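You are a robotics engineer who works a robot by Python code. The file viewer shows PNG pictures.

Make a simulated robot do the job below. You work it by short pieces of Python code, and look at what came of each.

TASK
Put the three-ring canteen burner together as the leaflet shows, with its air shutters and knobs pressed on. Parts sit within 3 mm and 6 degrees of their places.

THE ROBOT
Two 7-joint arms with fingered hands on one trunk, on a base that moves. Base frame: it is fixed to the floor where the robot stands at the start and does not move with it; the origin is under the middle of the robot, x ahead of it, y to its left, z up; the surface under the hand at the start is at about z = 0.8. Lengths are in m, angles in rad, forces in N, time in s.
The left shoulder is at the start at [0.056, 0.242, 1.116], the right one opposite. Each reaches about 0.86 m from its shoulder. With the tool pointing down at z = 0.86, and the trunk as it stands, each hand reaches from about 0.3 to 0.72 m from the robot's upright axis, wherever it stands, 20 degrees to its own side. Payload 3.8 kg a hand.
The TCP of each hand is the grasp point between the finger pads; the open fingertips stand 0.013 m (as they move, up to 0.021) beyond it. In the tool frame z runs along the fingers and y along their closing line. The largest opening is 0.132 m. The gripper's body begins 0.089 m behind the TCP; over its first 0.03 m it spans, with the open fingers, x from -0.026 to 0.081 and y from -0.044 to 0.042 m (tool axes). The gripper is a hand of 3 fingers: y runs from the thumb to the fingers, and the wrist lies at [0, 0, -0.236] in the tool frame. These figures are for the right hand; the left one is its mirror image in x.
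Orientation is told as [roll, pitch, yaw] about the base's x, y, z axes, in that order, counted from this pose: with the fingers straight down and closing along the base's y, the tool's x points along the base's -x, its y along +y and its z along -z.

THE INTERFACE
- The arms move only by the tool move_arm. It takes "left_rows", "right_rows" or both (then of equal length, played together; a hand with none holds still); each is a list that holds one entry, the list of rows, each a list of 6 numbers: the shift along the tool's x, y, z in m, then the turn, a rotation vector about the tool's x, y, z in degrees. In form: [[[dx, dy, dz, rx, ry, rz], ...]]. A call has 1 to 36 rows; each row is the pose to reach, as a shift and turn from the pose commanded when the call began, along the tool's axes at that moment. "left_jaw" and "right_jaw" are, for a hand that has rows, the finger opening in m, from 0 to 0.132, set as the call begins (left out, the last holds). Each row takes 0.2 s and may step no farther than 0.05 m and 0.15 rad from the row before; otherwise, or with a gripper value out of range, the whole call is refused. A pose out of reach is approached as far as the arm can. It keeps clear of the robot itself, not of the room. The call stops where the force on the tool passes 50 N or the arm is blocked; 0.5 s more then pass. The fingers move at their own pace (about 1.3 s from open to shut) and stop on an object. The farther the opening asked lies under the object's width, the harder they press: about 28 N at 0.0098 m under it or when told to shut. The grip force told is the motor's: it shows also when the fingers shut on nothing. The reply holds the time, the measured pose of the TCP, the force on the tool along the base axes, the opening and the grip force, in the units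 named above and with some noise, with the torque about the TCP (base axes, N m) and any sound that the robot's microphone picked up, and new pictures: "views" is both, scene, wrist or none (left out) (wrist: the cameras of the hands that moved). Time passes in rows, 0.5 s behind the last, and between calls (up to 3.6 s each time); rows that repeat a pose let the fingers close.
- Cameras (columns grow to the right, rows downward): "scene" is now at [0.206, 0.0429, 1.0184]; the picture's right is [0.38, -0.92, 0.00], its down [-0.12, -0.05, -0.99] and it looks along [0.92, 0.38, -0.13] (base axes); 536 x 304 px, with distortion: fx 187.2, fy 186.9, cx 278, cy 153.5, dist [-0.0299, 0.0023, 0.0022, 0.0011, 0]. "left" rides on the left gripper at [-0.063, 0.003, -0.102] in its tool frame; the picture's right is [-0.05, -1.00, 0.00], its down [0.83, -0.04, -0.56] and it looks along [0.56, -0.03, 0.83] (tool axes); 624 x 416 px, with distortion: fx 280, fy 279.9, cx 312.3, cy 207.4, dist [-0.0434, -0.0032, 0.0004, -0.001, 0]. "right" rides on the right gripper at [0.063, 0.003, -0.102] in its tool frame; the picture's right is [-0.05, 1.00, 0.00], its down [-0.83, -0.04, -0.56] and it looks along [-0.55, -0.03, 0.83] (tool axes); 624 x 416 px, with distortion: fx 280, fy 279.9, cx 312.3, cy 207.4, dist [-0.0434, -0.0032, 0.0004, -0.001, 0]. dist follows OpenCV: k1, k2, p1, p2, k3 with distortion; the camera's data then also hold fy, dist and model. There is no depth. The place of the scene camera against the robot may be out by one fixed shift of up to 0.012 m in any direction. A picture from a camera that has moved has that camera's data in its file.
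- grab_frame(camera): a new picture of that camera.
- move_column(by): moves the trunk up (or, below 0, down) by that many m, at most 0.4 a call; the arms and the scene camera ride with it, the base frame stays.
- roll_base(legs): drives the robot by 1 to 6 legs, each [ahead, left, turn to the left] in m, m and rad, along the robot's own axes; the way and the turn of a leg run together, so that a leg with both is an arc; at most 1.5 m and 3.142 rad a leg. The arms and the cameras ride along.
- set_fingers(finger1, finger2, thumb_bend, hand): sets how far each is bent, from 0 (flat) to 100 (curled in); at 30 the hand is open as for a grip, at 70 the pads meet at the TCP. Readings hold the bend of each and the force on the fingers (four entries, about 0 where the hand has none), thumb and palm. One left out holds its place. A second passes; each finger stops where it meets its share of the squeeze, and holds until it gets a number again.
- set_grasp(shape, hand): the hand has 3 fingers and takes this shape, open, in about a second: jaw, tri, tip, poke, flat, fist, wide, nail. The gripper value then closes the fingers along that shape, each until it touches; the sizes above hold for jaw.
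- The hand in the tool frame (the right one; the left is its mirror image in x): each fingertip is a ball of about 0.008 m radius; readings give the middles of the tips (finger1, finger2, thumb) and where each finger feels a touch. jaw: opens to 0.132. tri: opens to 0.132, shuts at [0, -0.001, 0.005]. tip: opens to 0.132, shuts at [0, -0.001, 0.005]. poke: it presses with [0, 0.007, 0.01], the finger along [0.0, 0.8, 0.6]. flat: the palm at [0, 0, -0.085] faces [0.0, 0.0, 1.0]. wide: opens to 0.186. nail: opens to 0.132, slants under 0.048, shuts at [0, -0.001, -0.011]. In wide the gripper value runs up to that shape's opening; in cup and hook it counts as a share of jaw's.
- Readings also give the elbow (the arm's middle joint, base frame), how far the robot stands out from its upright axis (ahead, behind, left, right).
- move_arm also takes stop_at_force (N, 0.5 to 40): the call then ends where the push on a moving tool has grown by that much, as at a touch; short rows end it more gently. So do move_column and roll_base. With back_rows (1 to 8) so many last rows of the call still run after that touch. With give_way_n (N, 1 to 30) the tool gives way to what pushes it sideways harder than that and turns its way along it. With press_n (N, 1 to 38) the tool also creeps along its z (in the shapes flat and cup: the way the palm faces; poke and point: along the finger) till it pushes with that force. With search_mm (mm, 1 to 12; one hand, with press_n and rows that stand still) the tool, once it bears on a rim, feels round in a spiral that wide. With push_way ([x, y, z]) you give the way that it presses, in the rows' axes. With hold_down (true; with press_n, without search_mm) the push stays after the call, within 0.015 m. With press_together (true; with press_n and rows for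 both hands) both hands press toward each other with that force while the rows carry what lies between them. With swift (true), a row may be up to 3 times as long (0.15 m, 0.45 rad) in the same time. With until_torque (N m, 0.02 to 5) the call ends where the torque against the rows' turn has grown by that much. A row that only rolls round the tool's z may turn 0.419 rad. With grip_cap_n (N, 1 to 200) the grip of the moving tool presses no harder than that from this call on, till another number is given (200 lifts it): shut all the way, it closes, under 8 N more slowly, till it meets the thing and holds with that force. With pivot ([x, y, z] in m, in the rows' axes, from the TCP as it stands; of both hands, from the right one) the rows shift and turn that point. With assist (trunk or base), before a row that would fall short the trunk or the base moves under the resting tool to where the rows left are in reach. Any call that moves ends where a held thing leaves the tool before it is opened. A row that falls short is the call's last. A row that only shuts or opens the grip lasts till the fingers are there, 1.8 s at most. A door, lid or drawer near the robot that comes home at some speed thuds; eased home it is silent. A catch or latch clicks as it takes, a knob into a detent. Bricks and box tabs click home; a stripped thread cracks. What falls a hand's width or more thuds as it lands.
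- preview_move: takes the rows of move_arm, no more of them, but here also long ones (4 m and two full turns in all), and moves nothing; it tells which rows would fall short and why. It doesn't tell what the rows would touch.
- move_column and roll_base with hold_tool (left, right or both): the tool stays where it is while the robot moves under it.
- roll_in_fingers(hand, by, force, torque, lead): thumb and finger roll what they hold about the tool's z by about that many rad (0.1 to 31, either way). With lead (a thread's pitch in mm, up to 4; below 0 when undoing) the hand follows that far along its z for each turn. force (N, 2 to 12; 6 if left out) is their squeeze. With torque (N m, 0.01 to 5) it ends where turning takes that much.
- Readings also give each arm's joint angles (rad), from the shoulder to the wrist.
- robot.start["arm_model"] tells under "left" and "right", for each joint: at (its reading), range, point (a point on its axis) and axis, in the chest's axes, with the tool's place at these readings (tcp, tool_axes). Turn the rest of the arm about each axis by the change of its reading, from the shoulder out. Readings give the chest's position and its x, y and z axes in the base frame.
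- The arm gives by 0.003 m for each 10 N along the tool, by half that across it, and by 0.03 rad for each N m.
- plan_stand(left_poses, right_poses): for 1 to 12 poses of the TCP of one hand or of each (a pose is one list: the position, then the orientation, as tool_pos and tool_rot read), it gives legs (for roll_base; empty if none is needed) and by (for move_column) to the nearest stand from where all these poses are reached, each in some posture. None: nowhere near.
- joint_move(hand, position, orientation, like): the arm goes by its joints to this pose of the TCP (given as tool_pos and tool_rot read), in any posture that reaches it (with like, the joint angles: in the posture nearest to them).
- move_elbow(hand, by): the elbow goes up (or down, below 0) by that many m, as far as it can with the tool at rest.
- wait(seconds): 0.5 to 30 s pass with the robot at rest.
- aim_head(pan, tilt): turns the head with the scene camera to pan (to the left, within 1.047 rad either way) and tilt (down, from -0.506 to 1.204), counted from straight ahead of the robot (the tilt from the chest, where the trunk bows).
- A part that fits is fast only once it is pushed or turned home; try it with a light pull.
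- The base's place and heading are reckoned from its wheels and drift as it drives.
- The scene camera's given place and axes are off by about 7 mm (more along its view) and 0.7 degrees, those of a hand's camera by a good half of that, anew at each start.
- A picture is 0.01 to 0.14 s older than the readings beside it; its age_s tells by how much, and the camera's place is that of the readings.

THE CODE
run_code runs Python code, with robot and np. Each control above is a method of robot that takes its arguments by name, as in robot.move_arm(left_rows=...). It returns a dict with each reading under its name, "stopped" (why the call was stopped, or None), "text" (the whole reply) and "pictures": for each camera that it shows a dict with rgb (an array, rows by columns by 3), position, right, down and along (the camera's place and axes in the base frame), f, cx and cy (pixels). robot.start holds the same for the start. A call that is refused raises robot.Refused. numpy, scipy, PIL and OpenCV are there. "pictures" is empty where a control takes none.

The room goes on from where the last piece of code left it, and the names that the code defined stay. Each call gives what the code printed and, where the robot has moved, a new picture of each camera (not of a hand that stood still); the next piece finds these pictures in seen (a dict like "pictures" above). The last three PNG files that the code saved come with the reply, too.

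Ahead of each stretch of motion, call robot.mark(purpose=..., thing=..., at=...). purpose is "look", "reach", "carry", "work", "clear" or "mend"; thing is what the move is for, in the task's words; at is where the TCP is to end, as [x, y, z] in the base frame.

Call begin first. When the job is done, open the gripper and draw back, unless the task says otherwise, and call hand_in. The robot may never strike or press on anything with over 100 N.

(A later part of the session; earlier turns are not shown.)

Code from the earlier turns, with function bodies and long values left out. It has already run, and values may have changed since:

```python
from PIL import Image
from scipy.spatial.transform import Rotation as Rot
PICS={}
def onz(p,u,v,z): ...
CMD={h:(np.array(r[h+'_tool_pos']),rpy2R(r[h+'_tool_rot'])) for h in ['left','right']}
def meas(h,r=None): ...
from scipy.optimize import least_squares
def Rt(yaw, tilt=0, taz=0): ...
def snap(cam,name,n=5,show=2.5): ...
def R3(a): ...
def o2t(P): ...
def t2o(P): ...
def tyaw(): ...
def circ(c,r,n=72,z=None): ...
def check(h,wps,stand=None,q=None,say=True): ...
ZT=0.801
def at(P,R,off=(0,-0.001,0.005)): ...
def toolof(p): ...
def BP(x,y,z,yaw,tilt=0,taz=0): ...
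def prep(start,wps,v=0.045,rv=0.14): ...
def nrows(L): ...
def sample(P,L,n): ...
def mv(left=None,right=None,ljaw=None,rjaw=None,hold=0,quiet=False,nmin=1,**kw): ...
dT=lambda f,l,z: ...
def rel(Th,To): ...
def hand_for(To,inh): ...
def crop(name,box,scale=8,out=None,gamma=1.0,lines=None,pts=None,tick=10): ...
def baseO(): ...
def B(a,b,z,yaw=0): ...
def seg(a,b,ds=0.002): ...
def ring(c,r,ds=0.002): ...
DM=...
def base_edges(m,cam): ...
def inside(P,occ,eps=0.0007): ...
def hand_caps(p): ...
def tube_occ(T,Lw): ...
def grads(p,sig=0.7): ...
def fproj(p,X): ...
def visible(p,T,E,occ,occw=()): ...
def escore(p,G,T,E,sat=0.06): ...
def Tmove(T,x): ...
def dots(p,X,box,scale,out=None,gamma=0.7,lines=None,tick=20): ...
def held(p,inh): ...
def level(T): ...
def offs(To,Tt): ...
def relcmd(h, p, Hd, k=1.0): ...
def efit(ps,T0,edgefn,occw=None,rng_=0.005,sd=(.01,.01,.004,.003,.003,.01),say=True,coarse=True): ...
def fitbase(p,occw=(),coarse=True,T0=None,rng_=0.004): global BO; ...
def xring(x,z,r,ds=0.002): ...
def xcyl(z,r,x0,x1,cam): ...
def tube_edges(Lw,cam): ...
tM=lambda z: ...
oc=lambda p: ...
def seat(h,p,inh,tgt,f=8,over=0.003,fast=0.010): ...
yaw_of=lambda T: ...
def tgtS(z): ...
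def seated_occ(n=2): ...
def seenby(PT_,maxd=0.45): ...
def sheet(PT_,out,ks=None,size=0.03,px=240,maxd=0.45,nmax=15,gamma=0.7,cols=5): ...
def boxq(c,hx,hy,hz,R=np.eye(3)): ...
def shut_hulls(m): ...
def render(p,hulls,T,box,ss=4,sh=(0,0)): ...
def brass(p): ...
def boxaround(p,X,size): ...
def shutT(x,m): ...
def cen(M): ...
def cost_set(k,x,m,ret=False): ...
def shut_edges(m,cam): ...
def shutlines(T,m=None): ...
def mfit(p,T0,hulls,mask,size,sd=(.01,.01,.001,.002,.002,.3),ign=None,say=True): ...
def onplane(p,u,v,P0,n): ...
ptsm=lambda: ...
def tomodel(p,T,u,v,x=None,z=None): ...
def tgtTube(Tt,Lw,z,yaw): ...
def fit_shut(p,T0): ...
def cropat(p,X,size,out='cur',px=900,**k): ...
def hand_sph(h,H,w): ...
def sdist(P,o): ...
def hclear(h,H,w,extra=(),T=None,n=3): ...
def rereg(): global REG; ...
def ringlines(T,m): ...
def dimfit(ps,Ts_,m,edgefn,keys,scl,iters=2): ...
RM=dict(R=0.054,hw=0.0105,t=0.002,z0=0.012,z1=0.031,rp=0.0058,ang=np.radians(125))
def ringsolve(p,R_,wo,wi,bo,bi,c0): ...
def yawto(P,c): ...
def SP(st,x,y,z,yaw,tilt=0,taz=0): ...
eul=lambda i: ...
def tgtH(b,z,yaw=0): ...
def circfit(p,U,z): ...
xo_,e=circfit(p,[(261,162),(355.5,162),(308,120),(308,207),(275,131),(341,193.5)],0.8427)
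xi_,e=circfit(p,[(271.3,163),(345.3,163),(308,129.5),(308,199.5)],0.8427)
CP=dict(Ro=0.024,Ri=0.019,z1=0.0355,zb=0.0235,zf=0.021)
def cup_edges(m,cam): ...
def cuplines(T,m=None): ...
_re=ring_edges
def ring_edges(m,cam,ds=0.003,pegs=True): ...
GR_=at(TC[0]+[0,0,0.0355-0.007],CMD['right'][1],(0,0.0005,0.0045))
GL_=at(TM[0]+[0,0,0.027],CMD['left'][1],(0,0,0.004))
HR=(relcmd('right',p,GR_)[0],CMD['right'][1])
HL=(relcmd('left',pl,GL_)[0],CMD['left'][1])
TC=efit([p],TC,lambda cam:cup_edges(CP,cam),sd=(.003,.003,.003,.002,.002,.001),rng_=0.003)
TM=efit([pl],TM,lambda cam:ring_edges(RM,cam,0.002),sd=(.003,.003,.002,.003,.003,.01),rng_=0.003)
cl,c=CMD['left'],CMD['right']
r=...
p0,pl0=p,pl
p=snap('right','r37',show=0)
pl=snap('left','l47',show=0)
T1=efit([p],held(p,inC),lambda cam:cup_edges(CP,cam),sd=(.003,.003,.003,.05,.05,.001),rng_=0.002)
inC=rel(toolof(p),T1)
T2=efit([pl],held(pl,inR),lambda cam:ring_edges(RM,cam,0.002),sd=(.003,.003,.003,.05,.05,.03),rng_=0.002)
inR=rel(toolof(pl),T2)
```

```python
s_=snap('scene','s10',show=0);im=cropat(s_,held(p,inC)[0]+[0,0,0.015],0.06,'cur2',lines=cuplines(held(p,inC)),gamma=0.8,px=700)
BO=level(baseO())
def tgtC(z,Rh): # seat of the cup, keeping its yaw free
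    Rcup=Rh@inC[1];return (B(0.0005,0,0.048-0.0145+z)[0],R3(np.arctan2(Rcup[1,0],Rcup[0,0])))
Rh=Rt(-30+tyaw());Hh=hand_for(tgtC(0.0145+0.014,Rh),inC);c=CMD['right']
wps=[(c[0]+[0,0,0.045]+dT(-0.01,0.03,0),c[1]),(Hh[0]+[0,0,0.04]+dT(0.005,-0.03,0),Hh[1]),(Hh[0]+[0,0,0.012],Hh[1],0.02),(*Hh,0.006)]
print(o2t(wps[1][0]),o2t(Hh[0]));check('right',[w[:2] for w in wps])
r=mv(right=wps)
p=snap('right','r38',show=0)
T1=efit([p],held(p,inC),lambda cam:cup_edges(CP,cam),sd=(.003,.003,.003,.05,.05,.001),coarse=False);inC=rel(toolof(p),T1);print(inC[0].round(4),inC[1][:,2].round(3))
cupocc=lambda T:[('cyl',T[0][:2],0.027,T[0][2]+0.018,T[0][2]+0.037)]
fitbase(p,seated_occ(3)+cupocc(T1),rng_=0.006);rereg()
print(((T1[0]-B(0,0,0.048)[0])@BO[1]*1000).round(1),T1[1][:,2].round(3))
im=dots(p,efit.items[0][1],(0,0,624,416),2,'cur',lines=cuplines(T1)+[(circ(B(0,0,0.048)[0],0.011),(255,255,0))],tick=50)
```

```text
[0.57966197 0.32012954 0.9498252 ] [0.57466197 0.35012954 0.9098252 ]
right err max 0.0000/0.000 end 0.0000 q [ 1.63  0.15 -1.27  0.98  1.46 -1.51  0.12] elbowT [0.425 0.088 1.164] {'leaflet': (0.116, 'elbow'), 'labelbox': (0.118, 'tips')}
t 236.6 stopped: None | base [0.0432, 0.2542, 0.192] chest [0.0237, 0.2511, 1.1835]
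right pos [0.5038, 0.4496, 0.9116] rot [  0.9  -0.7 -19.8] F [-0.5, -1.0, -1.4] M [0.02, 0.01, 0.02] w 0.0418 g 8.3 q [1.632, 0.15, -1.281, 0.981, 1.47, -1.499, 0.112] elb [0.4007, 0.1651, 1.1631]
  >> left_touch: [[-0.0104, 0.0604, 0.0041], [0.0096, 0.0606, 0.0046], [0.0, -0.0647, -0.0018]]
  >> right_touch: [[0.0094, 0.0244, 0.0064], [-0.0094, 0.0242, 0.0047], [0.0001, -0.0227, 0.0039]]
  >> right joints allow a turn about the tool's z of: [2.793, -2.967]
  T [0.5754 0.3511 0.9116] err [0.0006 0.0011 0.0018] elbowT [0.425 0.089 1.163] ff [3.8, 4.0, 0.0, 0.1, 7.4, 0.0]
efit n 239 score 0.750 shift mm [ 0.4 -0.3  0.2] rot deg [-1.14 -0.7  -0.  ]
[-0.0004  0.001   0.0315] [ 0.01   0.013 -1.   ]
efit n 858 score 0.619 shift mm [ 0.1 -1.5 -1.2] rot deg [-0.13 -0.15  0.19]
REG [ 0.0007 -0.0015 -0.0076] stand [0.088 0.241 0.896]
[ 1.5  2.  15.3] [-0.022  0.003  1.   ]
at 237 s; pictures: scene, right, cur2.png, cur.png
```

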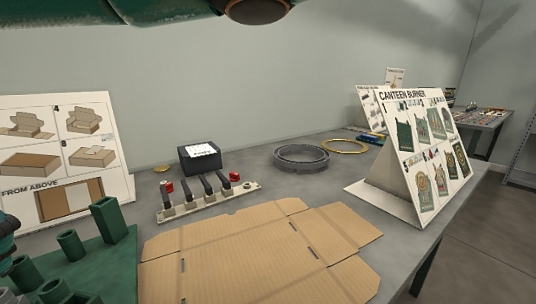

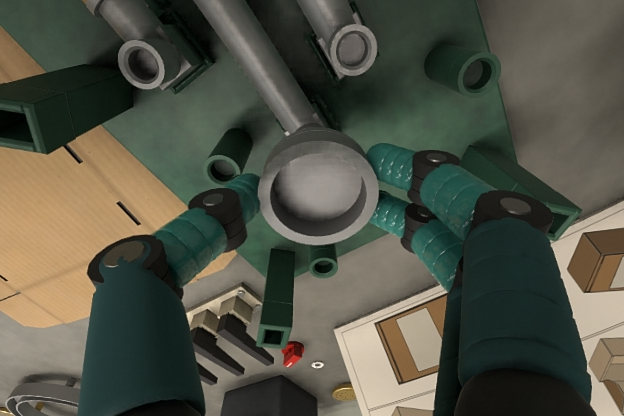

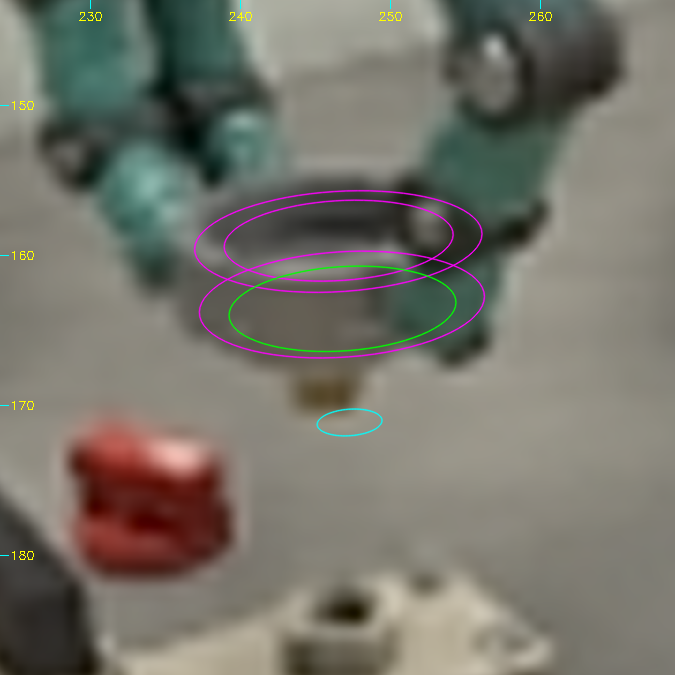

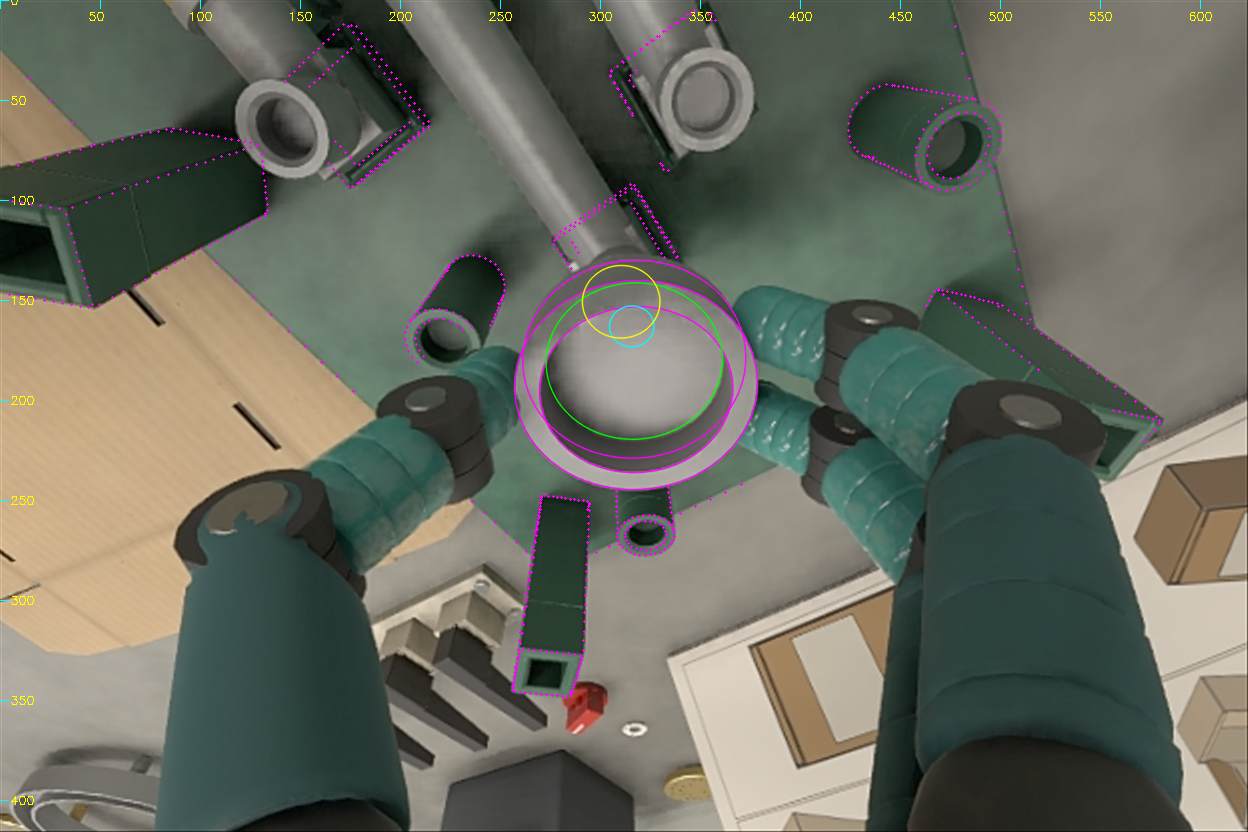

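```python
def withtilt(inh,zdir,top):
    # set the part's up direction in the tool frame, keeping the point at height `top` in place
    z=np.array(zdir,float);z/=np.linalg.norm(z);R_=Rot.align_vectors([z],[inh[1][:,2]])[0].as_matrix()@inh[1]
    return (inh[0]+inh[1][:,2]*top-R_[:,2]*top,R_)
inC=withtilt(inC,[0,0.012,-1],0.0355);BO=level(BO)
H1=relcmd('right',p,hand_for(tgtC(0.0145+0.005,toolof(p)[1]),inC))
z0=meas('right')[0][2]
r=mv(right=[(*H1,0.005),(H1[0]-[0,0,0.0235],H1[1],0.004)],stop_at_force=6);print('went',z0-meas('right')[0][2])
p=snap('right','r39',show=0)
T1=efit([p],held(p,inC),lambda cam:cup_edges(CP,cam),sd=(.003,.003,.003,.02,.02,.001),coarse=False)
fitbase(p,seated_occ(3)+cupocc(T1),rng_=0.003)
print(((T1[0]+T1[1][:,2]*0.0355-B(0,0,0)[0])@BO[1]*1000).round(1),T1[1][:,2].round(3))
```

```text
!! resync right short of the last row by [-0.0005  0.0011  0.0097]
t 238.8 stopped: stopped in row 9 (right hand): the force on the tool changed by as much as was asked; the commanded pose now lies on the row's line, as far along as the tool got | base [0.0432, 0.2542, 0.192] chest [0.0237, 0.2511, 1.1834]
right pos [0.503, 0.4473, 0.8857] rot [  0.5  -0.2 -19.8] F [-0.2, 0.8, 0.0] M [0.0, 0.03, 0.02] w 0.0421 g 8.7 q [1.595, 0.127, -1.292, 0.944, 1.449, -1.477, 0.087] elb [0.3976, 0.1678, 1.151]
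  >> left_touch: [[-0.0103, 0.0596, 0.0036], [0.0101, 0.0613, 0.0041], [0.0004, -0.0645, -0.0021]]
  >> right_touch: [[0.009, 0.0231, 0.0049], [-0.0084, 0.024, 0.0048], [0.0006, -0.0227, 0.0052]]
  >> right joints allow a turn about the tool's z of: [2.967, -2.967]
  >> stopped in row 9 (right hand): the force on the tool changed by as much as was asked; the commanded pose now lies on the row's line, as far along as the tool got
  T [0.5741 0.3505 0.8857] err [0. 0. 0.] elbowT [0.421 0.094 1.151] ff [4.7, 4.0, 0.1, 0.1, 8.3, 0.1]
went 0.025899999999999923
efit n 242 score 0.753 shift mm [-0.1 -0.3  0.2] rot deg [ 0.14 -0.4  -0.  ]
efit n 692 score 0.647 shift mm [0.  2.  1.6] rot deg [-0.03 -0.06 -0.31]
[-0.2  0.2 74.2] [-0.003 -0.004  1.   ]
at 239 s; pictures: scene, right
```

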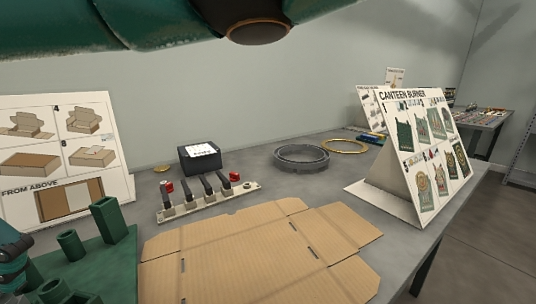

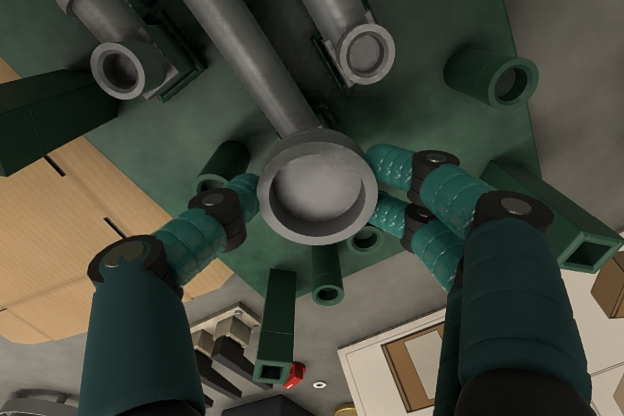

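```python
p37=PICS['r37'];im=crop(p37,(280,100,350,145),14,'cur',gamma=0.8,tick=5)
s_=snap('scene','s11',show=0);im=crop(s_,(225,170,270,205),20,'cur2',gamma=0.8,tick=5)
im=crop('h_r',(0,165,50,215),18,'cur3',gamma=0.8,tick=5)
```

```text
at 239 s; pictures: cur.png, cur2.png, cur3.png
```

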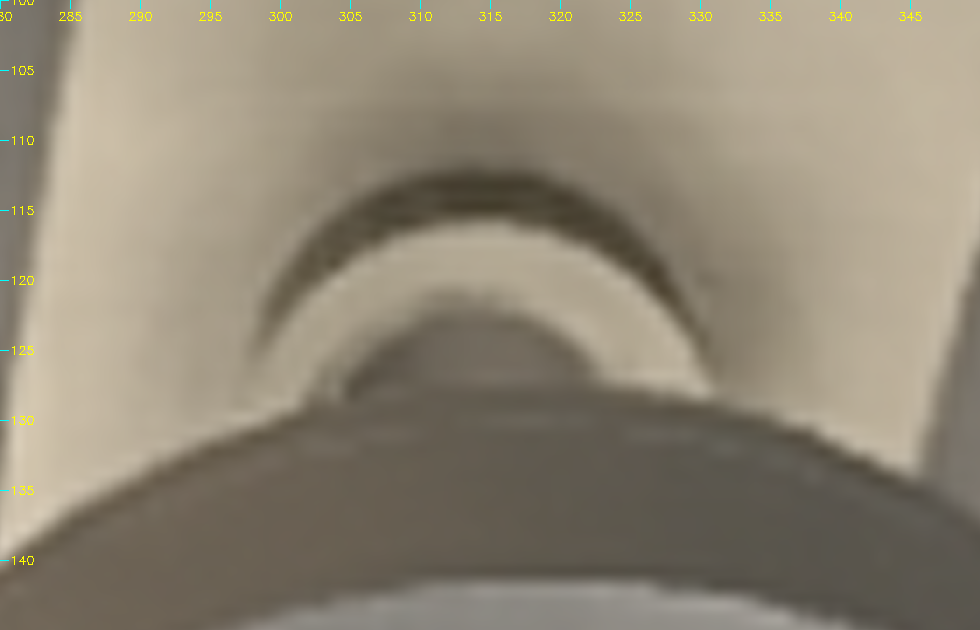

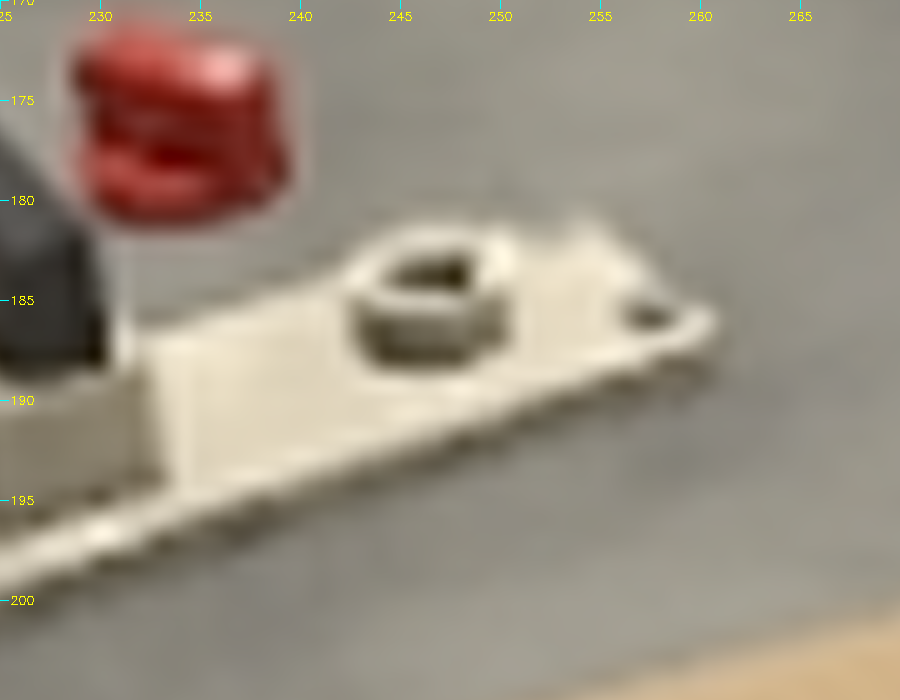

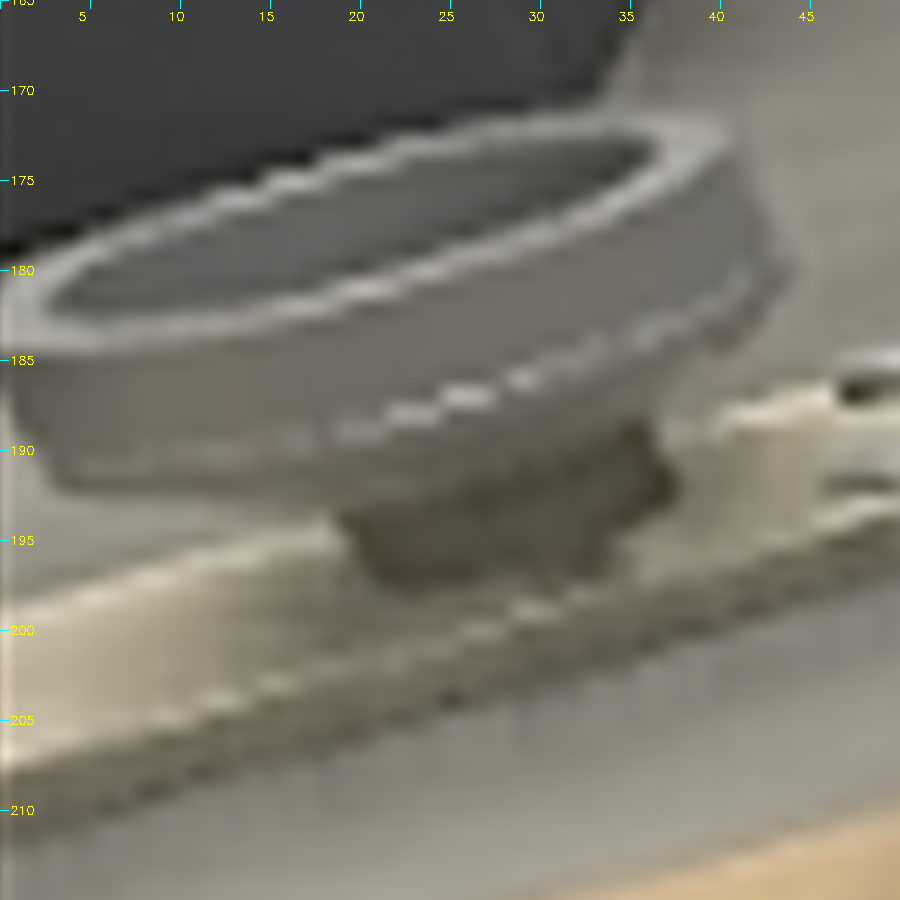

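```python
c=CMD['right'];cl=CMD['left'];BO=level(BO)
robot.mark(purpose='clear',thing='burner cup',at=list(map(float,c[0]+[0,0,0.07])))
r=mv(right=[c],rjaw=0.062,hold=1,quiet=True);print(r['right_width'],r['right_finger forces'])
def tgtM(z): return B(0.0002,0,0.048-0.0145+z,125.3)
pl=snap('left','l48',show=0)
T2=efit([pl],held(pl,inR),lambda cam:ring_edges(RM,cam,0.002),sd=(.003,.003,.003,.05,.05,.03),coarse=False);inR=rel(toolof(pl),T2)
Hh=hand_for(tgtM(0.0145+0.013),inR)
RT_=BP(0.45,-0.22,1.02,-40)
wR=[(c[0]+[0,0,0.02],c[1],0.015),(c[0]+[0,0,0.065],c[1]),RT_]
wL=[(cl[0]+[0,0,0.06]+dT(-0.01,-0.01,0),cl[1]),(Hh[0]+[0,0,0.037]+dT(0.005,0.02,0),Hh[1]),(Hh[0]+[0,0,0.012],Hh[1],0.02),(*Hh,0.006)]
check('left',[w[:2] for w in wL]);check('right',[w[:2] for w in wR]);print(hclear('left',hand_for(tgtM(0),inR),0.142))
# time the two paths: the right hand is well away before the left one is over the burner
PL,LL_=prep(cl,wL);PR,LR2=prep(c,wR);n=max(nrows(LL_.sum()),nrows(LR2.sum()))
print([round(float(np.linalg.norm((a[0]-b[0])[:2])),2) for a,b in zip(sample(PL,LL_,n),sample(PR,LR2,n))])
```

```text
0.0613 [0.0, 0.0, 0.0, 0.1, 0.0, 0.0]
efit n 810 score 0.739 shift mm [ 0.1 -0.8  0.4] rot deg [-0.56  0.14  0.03]
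left err max 0.0000/0.000 end 0.0000 q [ 1.29  0.65 -0.99  1.52 -1.85  1.71  2.08] elbowT [0.4   0.589 1.114] {'leftwall': (0.116, 'elbow')}
right err max 0.0000/0.000 end 0.0000 q [ 1.47  1.13 -1.08  1.8   1.67 -1.68  0.12] elbowT [ 0.358 -0.206  1.222] {}
[(12.4, 'f+0', 'cyl', [-0.018, -0.051]), (22.9, 'th0', 'cyl', [0.011, 0.094]), (31.0, 'f-0', 'box', [-0.095, -0.095])]
[0.26, 0.25, 0.22, 0.2, 0.2, 0.21, 0.21, 0.22, 0.22, 0.23, 0.23, 0.25, 0.27, 0.3, 0.32, 0.32]
at 241 s; pictures: scene, right
```

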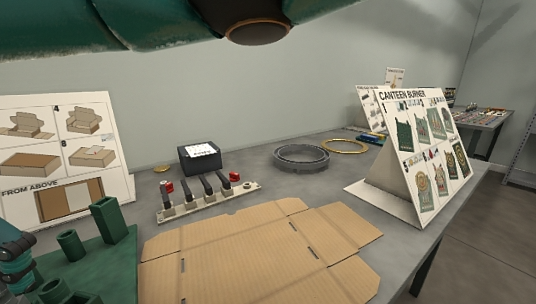

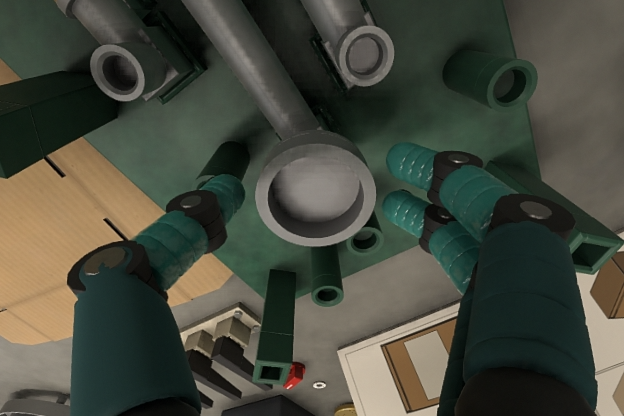

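```python
wL[0]=(*wL[0],0.02)
PL,LL_=prep(cl,wL);n=max(nrows(LL_.sum()),nrows(LR2.sum()))
print(min(round(float(np.linalg.norm((a[0]-b[0])[:2])),2) for a,b in zip(sample(PL,LL_,n),sample(PR,LR2,n))))
robot.mark(purpose='carry',thing='middle ring body',at=list(map(float,hand_for(tgtM(0),inR)[0])))
r=mv(left=wL,right=wR)
pl=snap('left','l49',show=0)
T2=efit([pl],held(pl,inR),lambda cam:ring_edges(RM,cam,0.002),sd=(.003,.003,.003,.05,.05,.03),coarse=False);inR=rel(toolof(pl),T2)
ringocc=lambda T,m:[('ann',T[0][:2],m['R']-0.012,m['R']+0.012,T[0][2]+0.012,T[0][2]+0.037)]
cupo=lambda:cupocc(B(0,0,0.0385))
fitbase(pl,seated_occ(3)+cupo()+ringocc(T2,RM),rng_=0.004)
print(offs(T2,tgtM(0)))
holes=lambda ks:[(circ(B(DM[k+'a'],{'F1':0.044,'F3':-0.044}.get(k) or DM[k+'b'],0.048)[0],0.0078,24),(0,255,0)) for k in ks]
im=dots(pl,efit.items[0][1],(0,0,624,416),2,'cur',lines=ringlines(T2,RM)+holes(['F1','P2','P4'])+[(l,(255,128,0)) for l in cuplines(B(0,0,0.0385))[:2]],tick=50)
```

```text
0.23
t 244.7 stopped: None | base [0.0432, 0.2542, 0.192] chest [0.024, 0.251, 1.1832]
left pos [0.5013, 0.4487, 0.9114] rot [ -0.7  -0.2 159.6] F [-1.1, 0.1, -1.4] M [0.0, 0.01, -0.01] w 0.125 g 9.2 q [1.295, 0.667, -1.002, 1.543, -1.834, 1.705, 2.091] elb [0.2886, 0.6535, 1.1175]
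right pos [0.5267, 0.1243, 1.0198] rot [  0.2  -0.1 -29.2] F [0.2, 0.9, -0.9] M [0.02, -0.01, -0.03] w 0.0614 g 0.0 q [1.47, 1.133, -1.079, 1.808, 1.665, -1.672, 0.127] elb [0.388, -0.1394, 1.2188]
  >> left_touch: [[-0.0105, 0.0598, 0.0063], [0.0097, 0.06, 0.0042], [-0.0002, -0.0646, -0.0028]]
  >> left joints allow a turn about the tool's z of: [5.061, -1.047]
  >> right joints allow a turn about the tool's z of: [2.793, -3.142]
  T [0.5727 0.3522 0.9114] err [-0.0013  0.001   0.0028] elbowT [0.399 0.591 1.118] ff [3.0, 4.4, 0.0, 0.1, 7.1, 0.0]
  T [0.5408 0.0283 1.0198] err [-0.0002  0.0002 -0.0002] elbowT [ 0.358 -0.207  1.219] ff [0.1, 0.0, 0.0, 0.0, 0.0, 0.0]
efit n 812 score 0.742 shift mm [ 1.1 -0.3 -0.6] rot deg [ 0.52 -1.26  0.01]
efit n 546 score 0.636 shift mm [ 0.1 -1.3  1. ] rot deg [ 0.06 -0.03  0.07]
(array([ 3.3, -1.1, 28.3]), array([ 0.4, -1.1, -0.2]))
at 245 s; pictures: scene, right, left, cur.png
```

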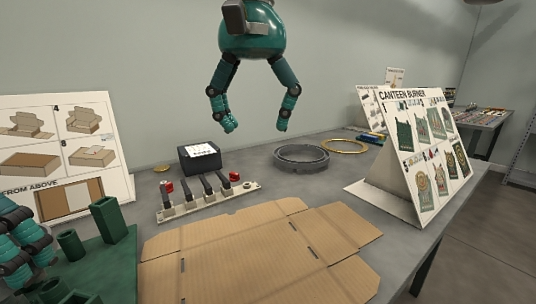

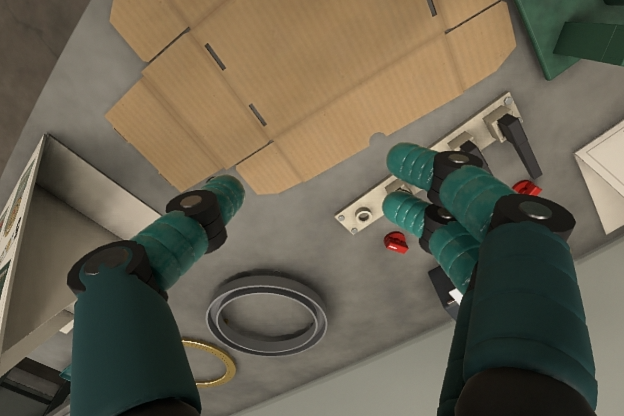

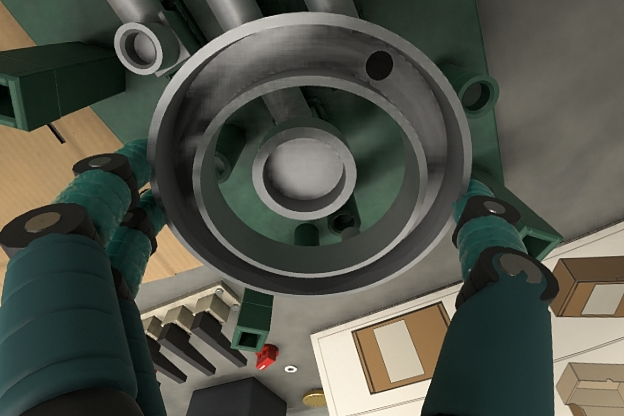

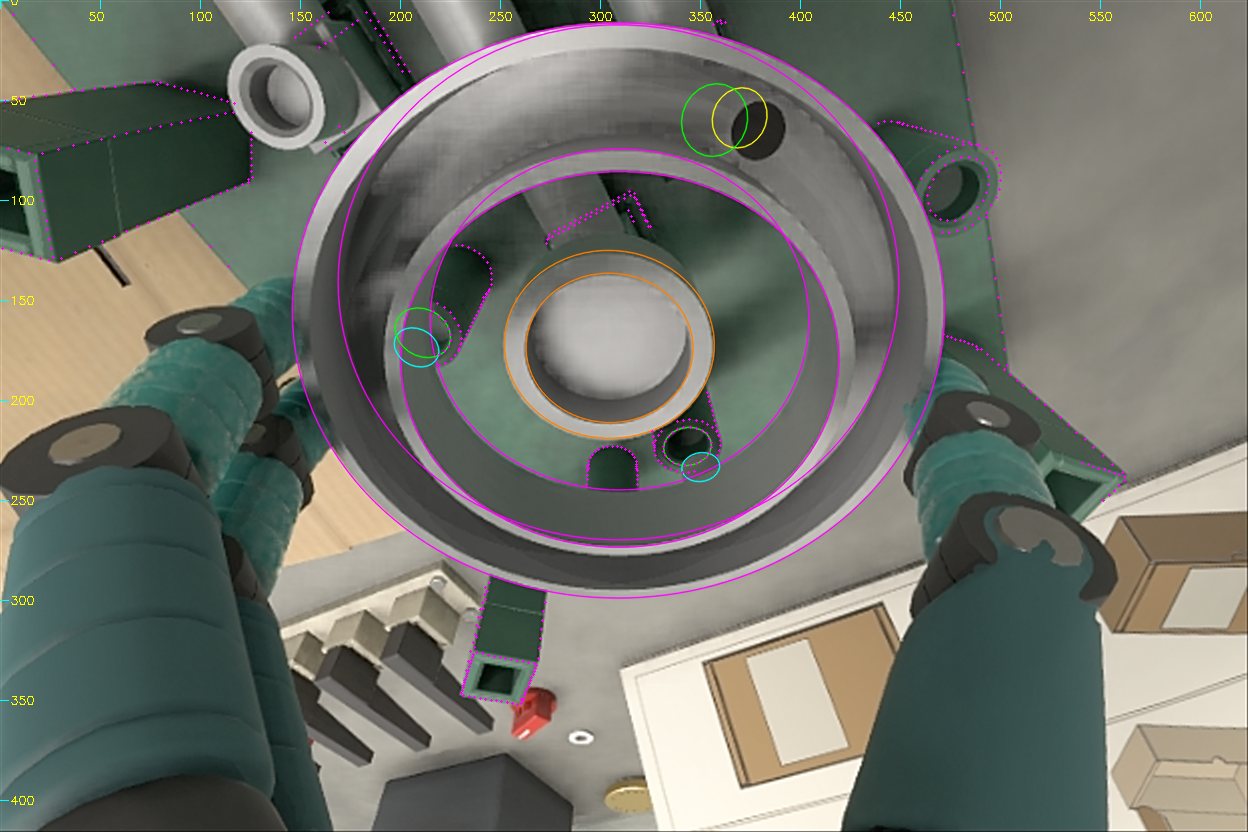

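```python
def ringfit(p,T0,m,pitches=(0,-1.5,1.5,-3,3),rolls=(0,),ds=0.002):
    tp,tR=toolof(p);best=None;G_=grads(p,0.7)
    for a in pitches:
      for b in rolls:
        Rq=Rot.from_rotvec(tR[:,1]*np.radians(a)+tR[:,0]*np.radians(b)).as_matrix();piv=tp+tR[:,2]*0.004
        T=efit([p],(piv+Rq@(T0[0]-piv),Rq@T0[1]),lambda cam:ring_edges(m,cam,ds),sd=(.003,.003,.003,.05,.05,.03),coarse=False,say=False)
        E,occ=ring_edges(m,T[1].T@(p['position']-T[0]),ds);s=escore(p,G_,T,E[visible(p,T,E,occ,hand_caps(p))]).mean()
        if best is None or s>best[0]:best=(s,T)
    i=rel((tp,tR),best[1]);print('ringfit %.3f'%best[0],i[0].round(4),'tilt',np.degrees(i[1][:2,2]).round(1));return best[1]
T2=ringfit(pl,T2,RM);inR=rel(toolof(pl),T2);print(offs(T2,tgtM(0)))
im=crop(pl,(130,0,490,310),3,'cur',gamma=0.7,lines=ringlines(T2,RM)+holes(['F1','P2','P4']),tick=20)
```

```text
ringfit 0.743 [-0.0004 -0.0029  0.0316] tilt [ 0.9 -0.6]
(array([ 3.3, -1.1, 28.3]), array([ 0.4, -1.1, -0.2]))
at 245 s; pictures: cur.png
```

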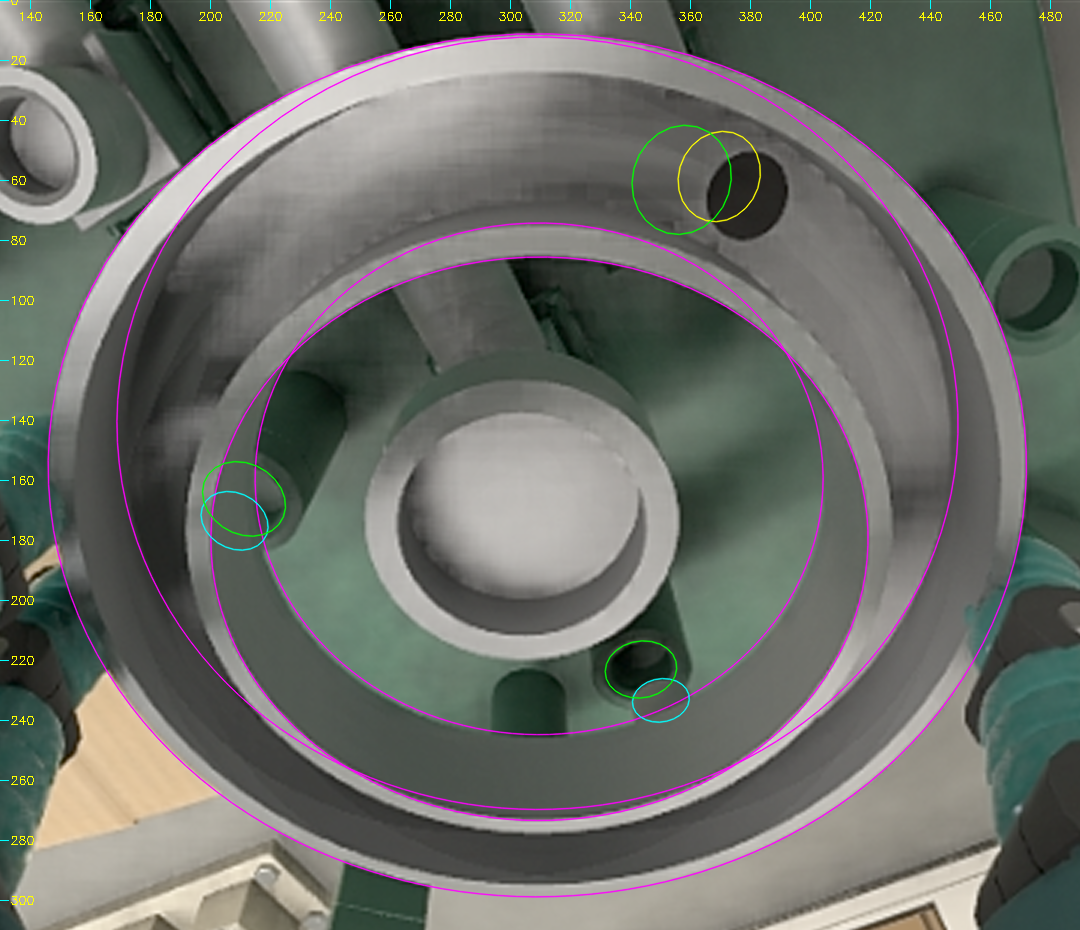

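```python
BO=level(BO)
H1=relcmd('left',pl,hand_for(tgtM(0.0145+0.005),inR))
r=mv(left=[(*H1,0.005)],quiet=True)
pl=snap('left','l50',show=0)
T2=ringfit(pl,held(pl,inR),RM,(0,));inR=rel(toolof(pl),T2)
fitbase(pl,seated_occ(3)+cupo()+ringocc(T2,RM),rng_=0.003);o_=offs(T2,tgtM(0));print(o_)
if np.hypot(*o_[0][:2])<2.5:
    BO=level(BO);H1=relcmd('left',pl,hand_for(tgtM(0.0145+0.002),inR));z0=meas('left')[0][2]
    r=mv(left=[(*H1,0.003),(H1[0]-[0,0,0.0205],H1[1],0.004)],stop_at_force=6);print('went',z0-meas('left')[0][2])
    pl=snap('left','l51',show=0)
    T2=ringfit(pl,held(pl,inR),RM,(0,-1.5,1.5))
    fitbase(pl,seated_occ(3)+cupo()+ringocc(T2,RM),rng_=0.003);print(offs(T2,tgtM(0)))
im=dots(pl,efit.items[0][1],(0,0,624,416),2,'cur',lines=ringlines(T2,RM)+holes(['F1','P2','P4']),tick=50)
```

```text
ringfit 0.758 [-0.0004 -0.0029  0.0317] tilt [ 0.9 -0.6]
efit n 479 score 0.650 shift mm [-0.1 -0.7  0.2] rot deg [ 0.04 -0.1  -0.04]
(array([ 1.5,  0.3, 18.8]), array([ 0.1, -0. ,  0.1]))
!! resync left short of the last row by [-0.0018  0.0018  0.0104]
t 247.6 stopped: stopped in row 7 (left hand): the force on the tool changed by as much as was asked; the commanded pose now lies on the row's line, as far along as the tool got | base [0.0432, 0.2542, 0.192] chest [0.0238, 0.251, 1.1831]
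left pos [0.5032, 0.446, 0.8874] rot [ -0.7   0.9 160. ] F [-0.3, -0.5, -0.1] M [0.04, 0.02, 0.05] w 0.1246 g 9.8 q [1.262, 0.654, -1.021, 1.539, -1.876, 1.653, 2.094] elb [0.2887, 0.6543, 1.1028]
  >> left_touch: [[-0.0108, 0.0609, 0.006], [0.01, 0.0596, 0.0042], [0.0001, -0.0652, -0.0025]]
  >> left joints allow a turn about the tool's z of: [5.061, -1.047]
  >> stopped in row 7 (left hand): the force on the tool changed by as much as was asked; the commanded pose now lies on the row's line, as far along as the tool got
  T [0.5741 0.3492 0.8874] err [0. 0. 0.] elbowT [0.399 0.592 1.103] ff [3.2, 4.2, 0.0, 0.1, 7.0, 0.0]
went 0.01419999999999999
ringfit 0.756 [-0.0007 -0.0026  0.0312] tilt [ 0.9 -0.8]
efit n 403 score 0.634 shift mm [-0.   0.5 -0.5] rot deg [ 0.01 -0.06 -0.09]
(array([-0.8, -0.1,  5.4]), array([ 0.2,  0.1, -0.1]))
at 248 s; pictures: scene, left, cur.png
```

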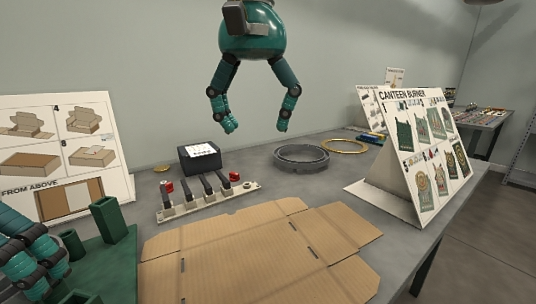

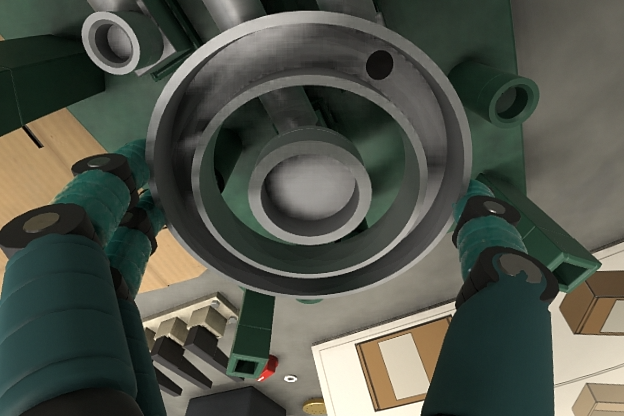

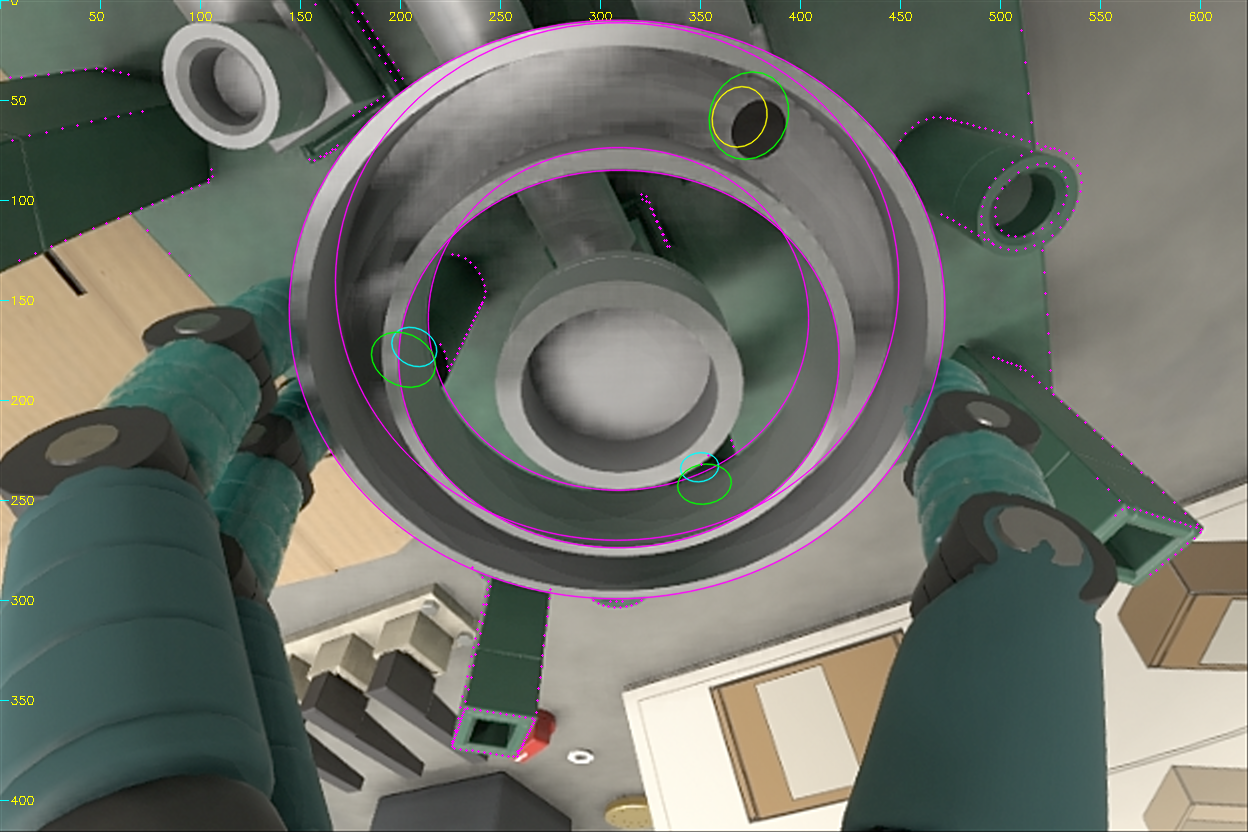

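```python
im=np.hstack([crop('r36',(255,325,305,365),12,None,gamma=0.6,tick=5),crop('r35',(255,368,305,408),12,None,gamma=0.6,tick=5)]);Image.fromarray(im).save('cur.png')
T1=efit([pl],B(0,0,0.0385),lambda cam:cup_edges(CP,cam),sd=(.003,.003,.003,.02,.02,.001),coarse=False)
print('cup top rel ring top',(T2[1].T@(T1[0]+T1[1][:,2]*0.0355-T2[0])-[0,0,0.0355]).round(4))
```

```text
efit n 282 score 0.784 shift mm [ 0.6 -0.6 -0.1] rot deg [-0.05  0.12 -0.  ]
cup top rel ring top [ 0.      0.0001 -0.0005]
at 248 s; pictures: cur.png
```

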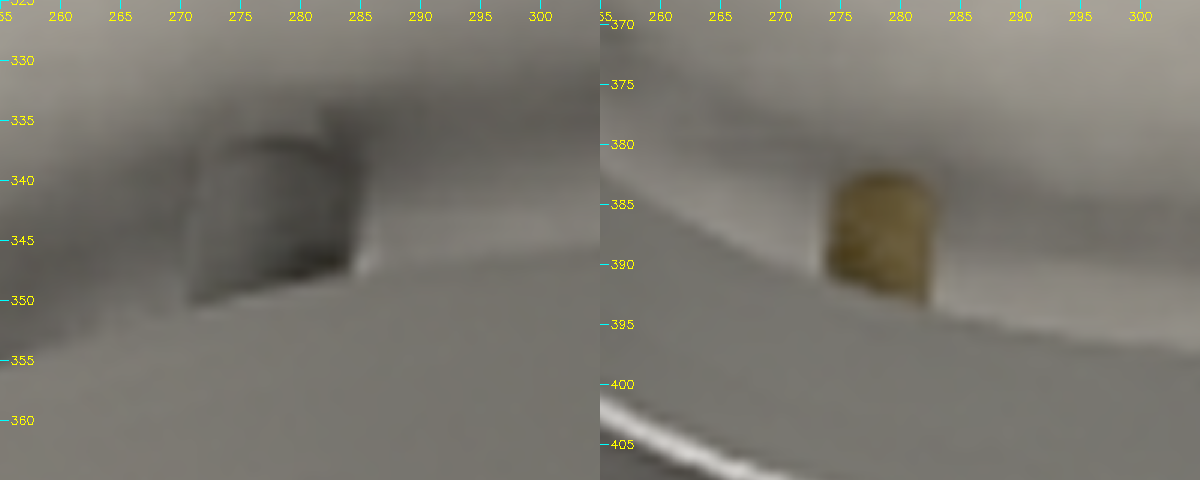

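```python
sheet([0.449,0.695,0.805],'o1',size=0.09,px=400,cols=3,nmax=9,maxd=0.6)
sheet([0.77,-0.555,0.805],'o2',size=0.14,px=400,cols=3,nmax=9,maxd=0.6)
sheet([0.99,0.158,0.805],'o3',size=0.04,px=300,cols=4,nmax=12,maxd=0.6)
```

```text
at 248 s; pictures: o1.png, o2.png, o3.png
```

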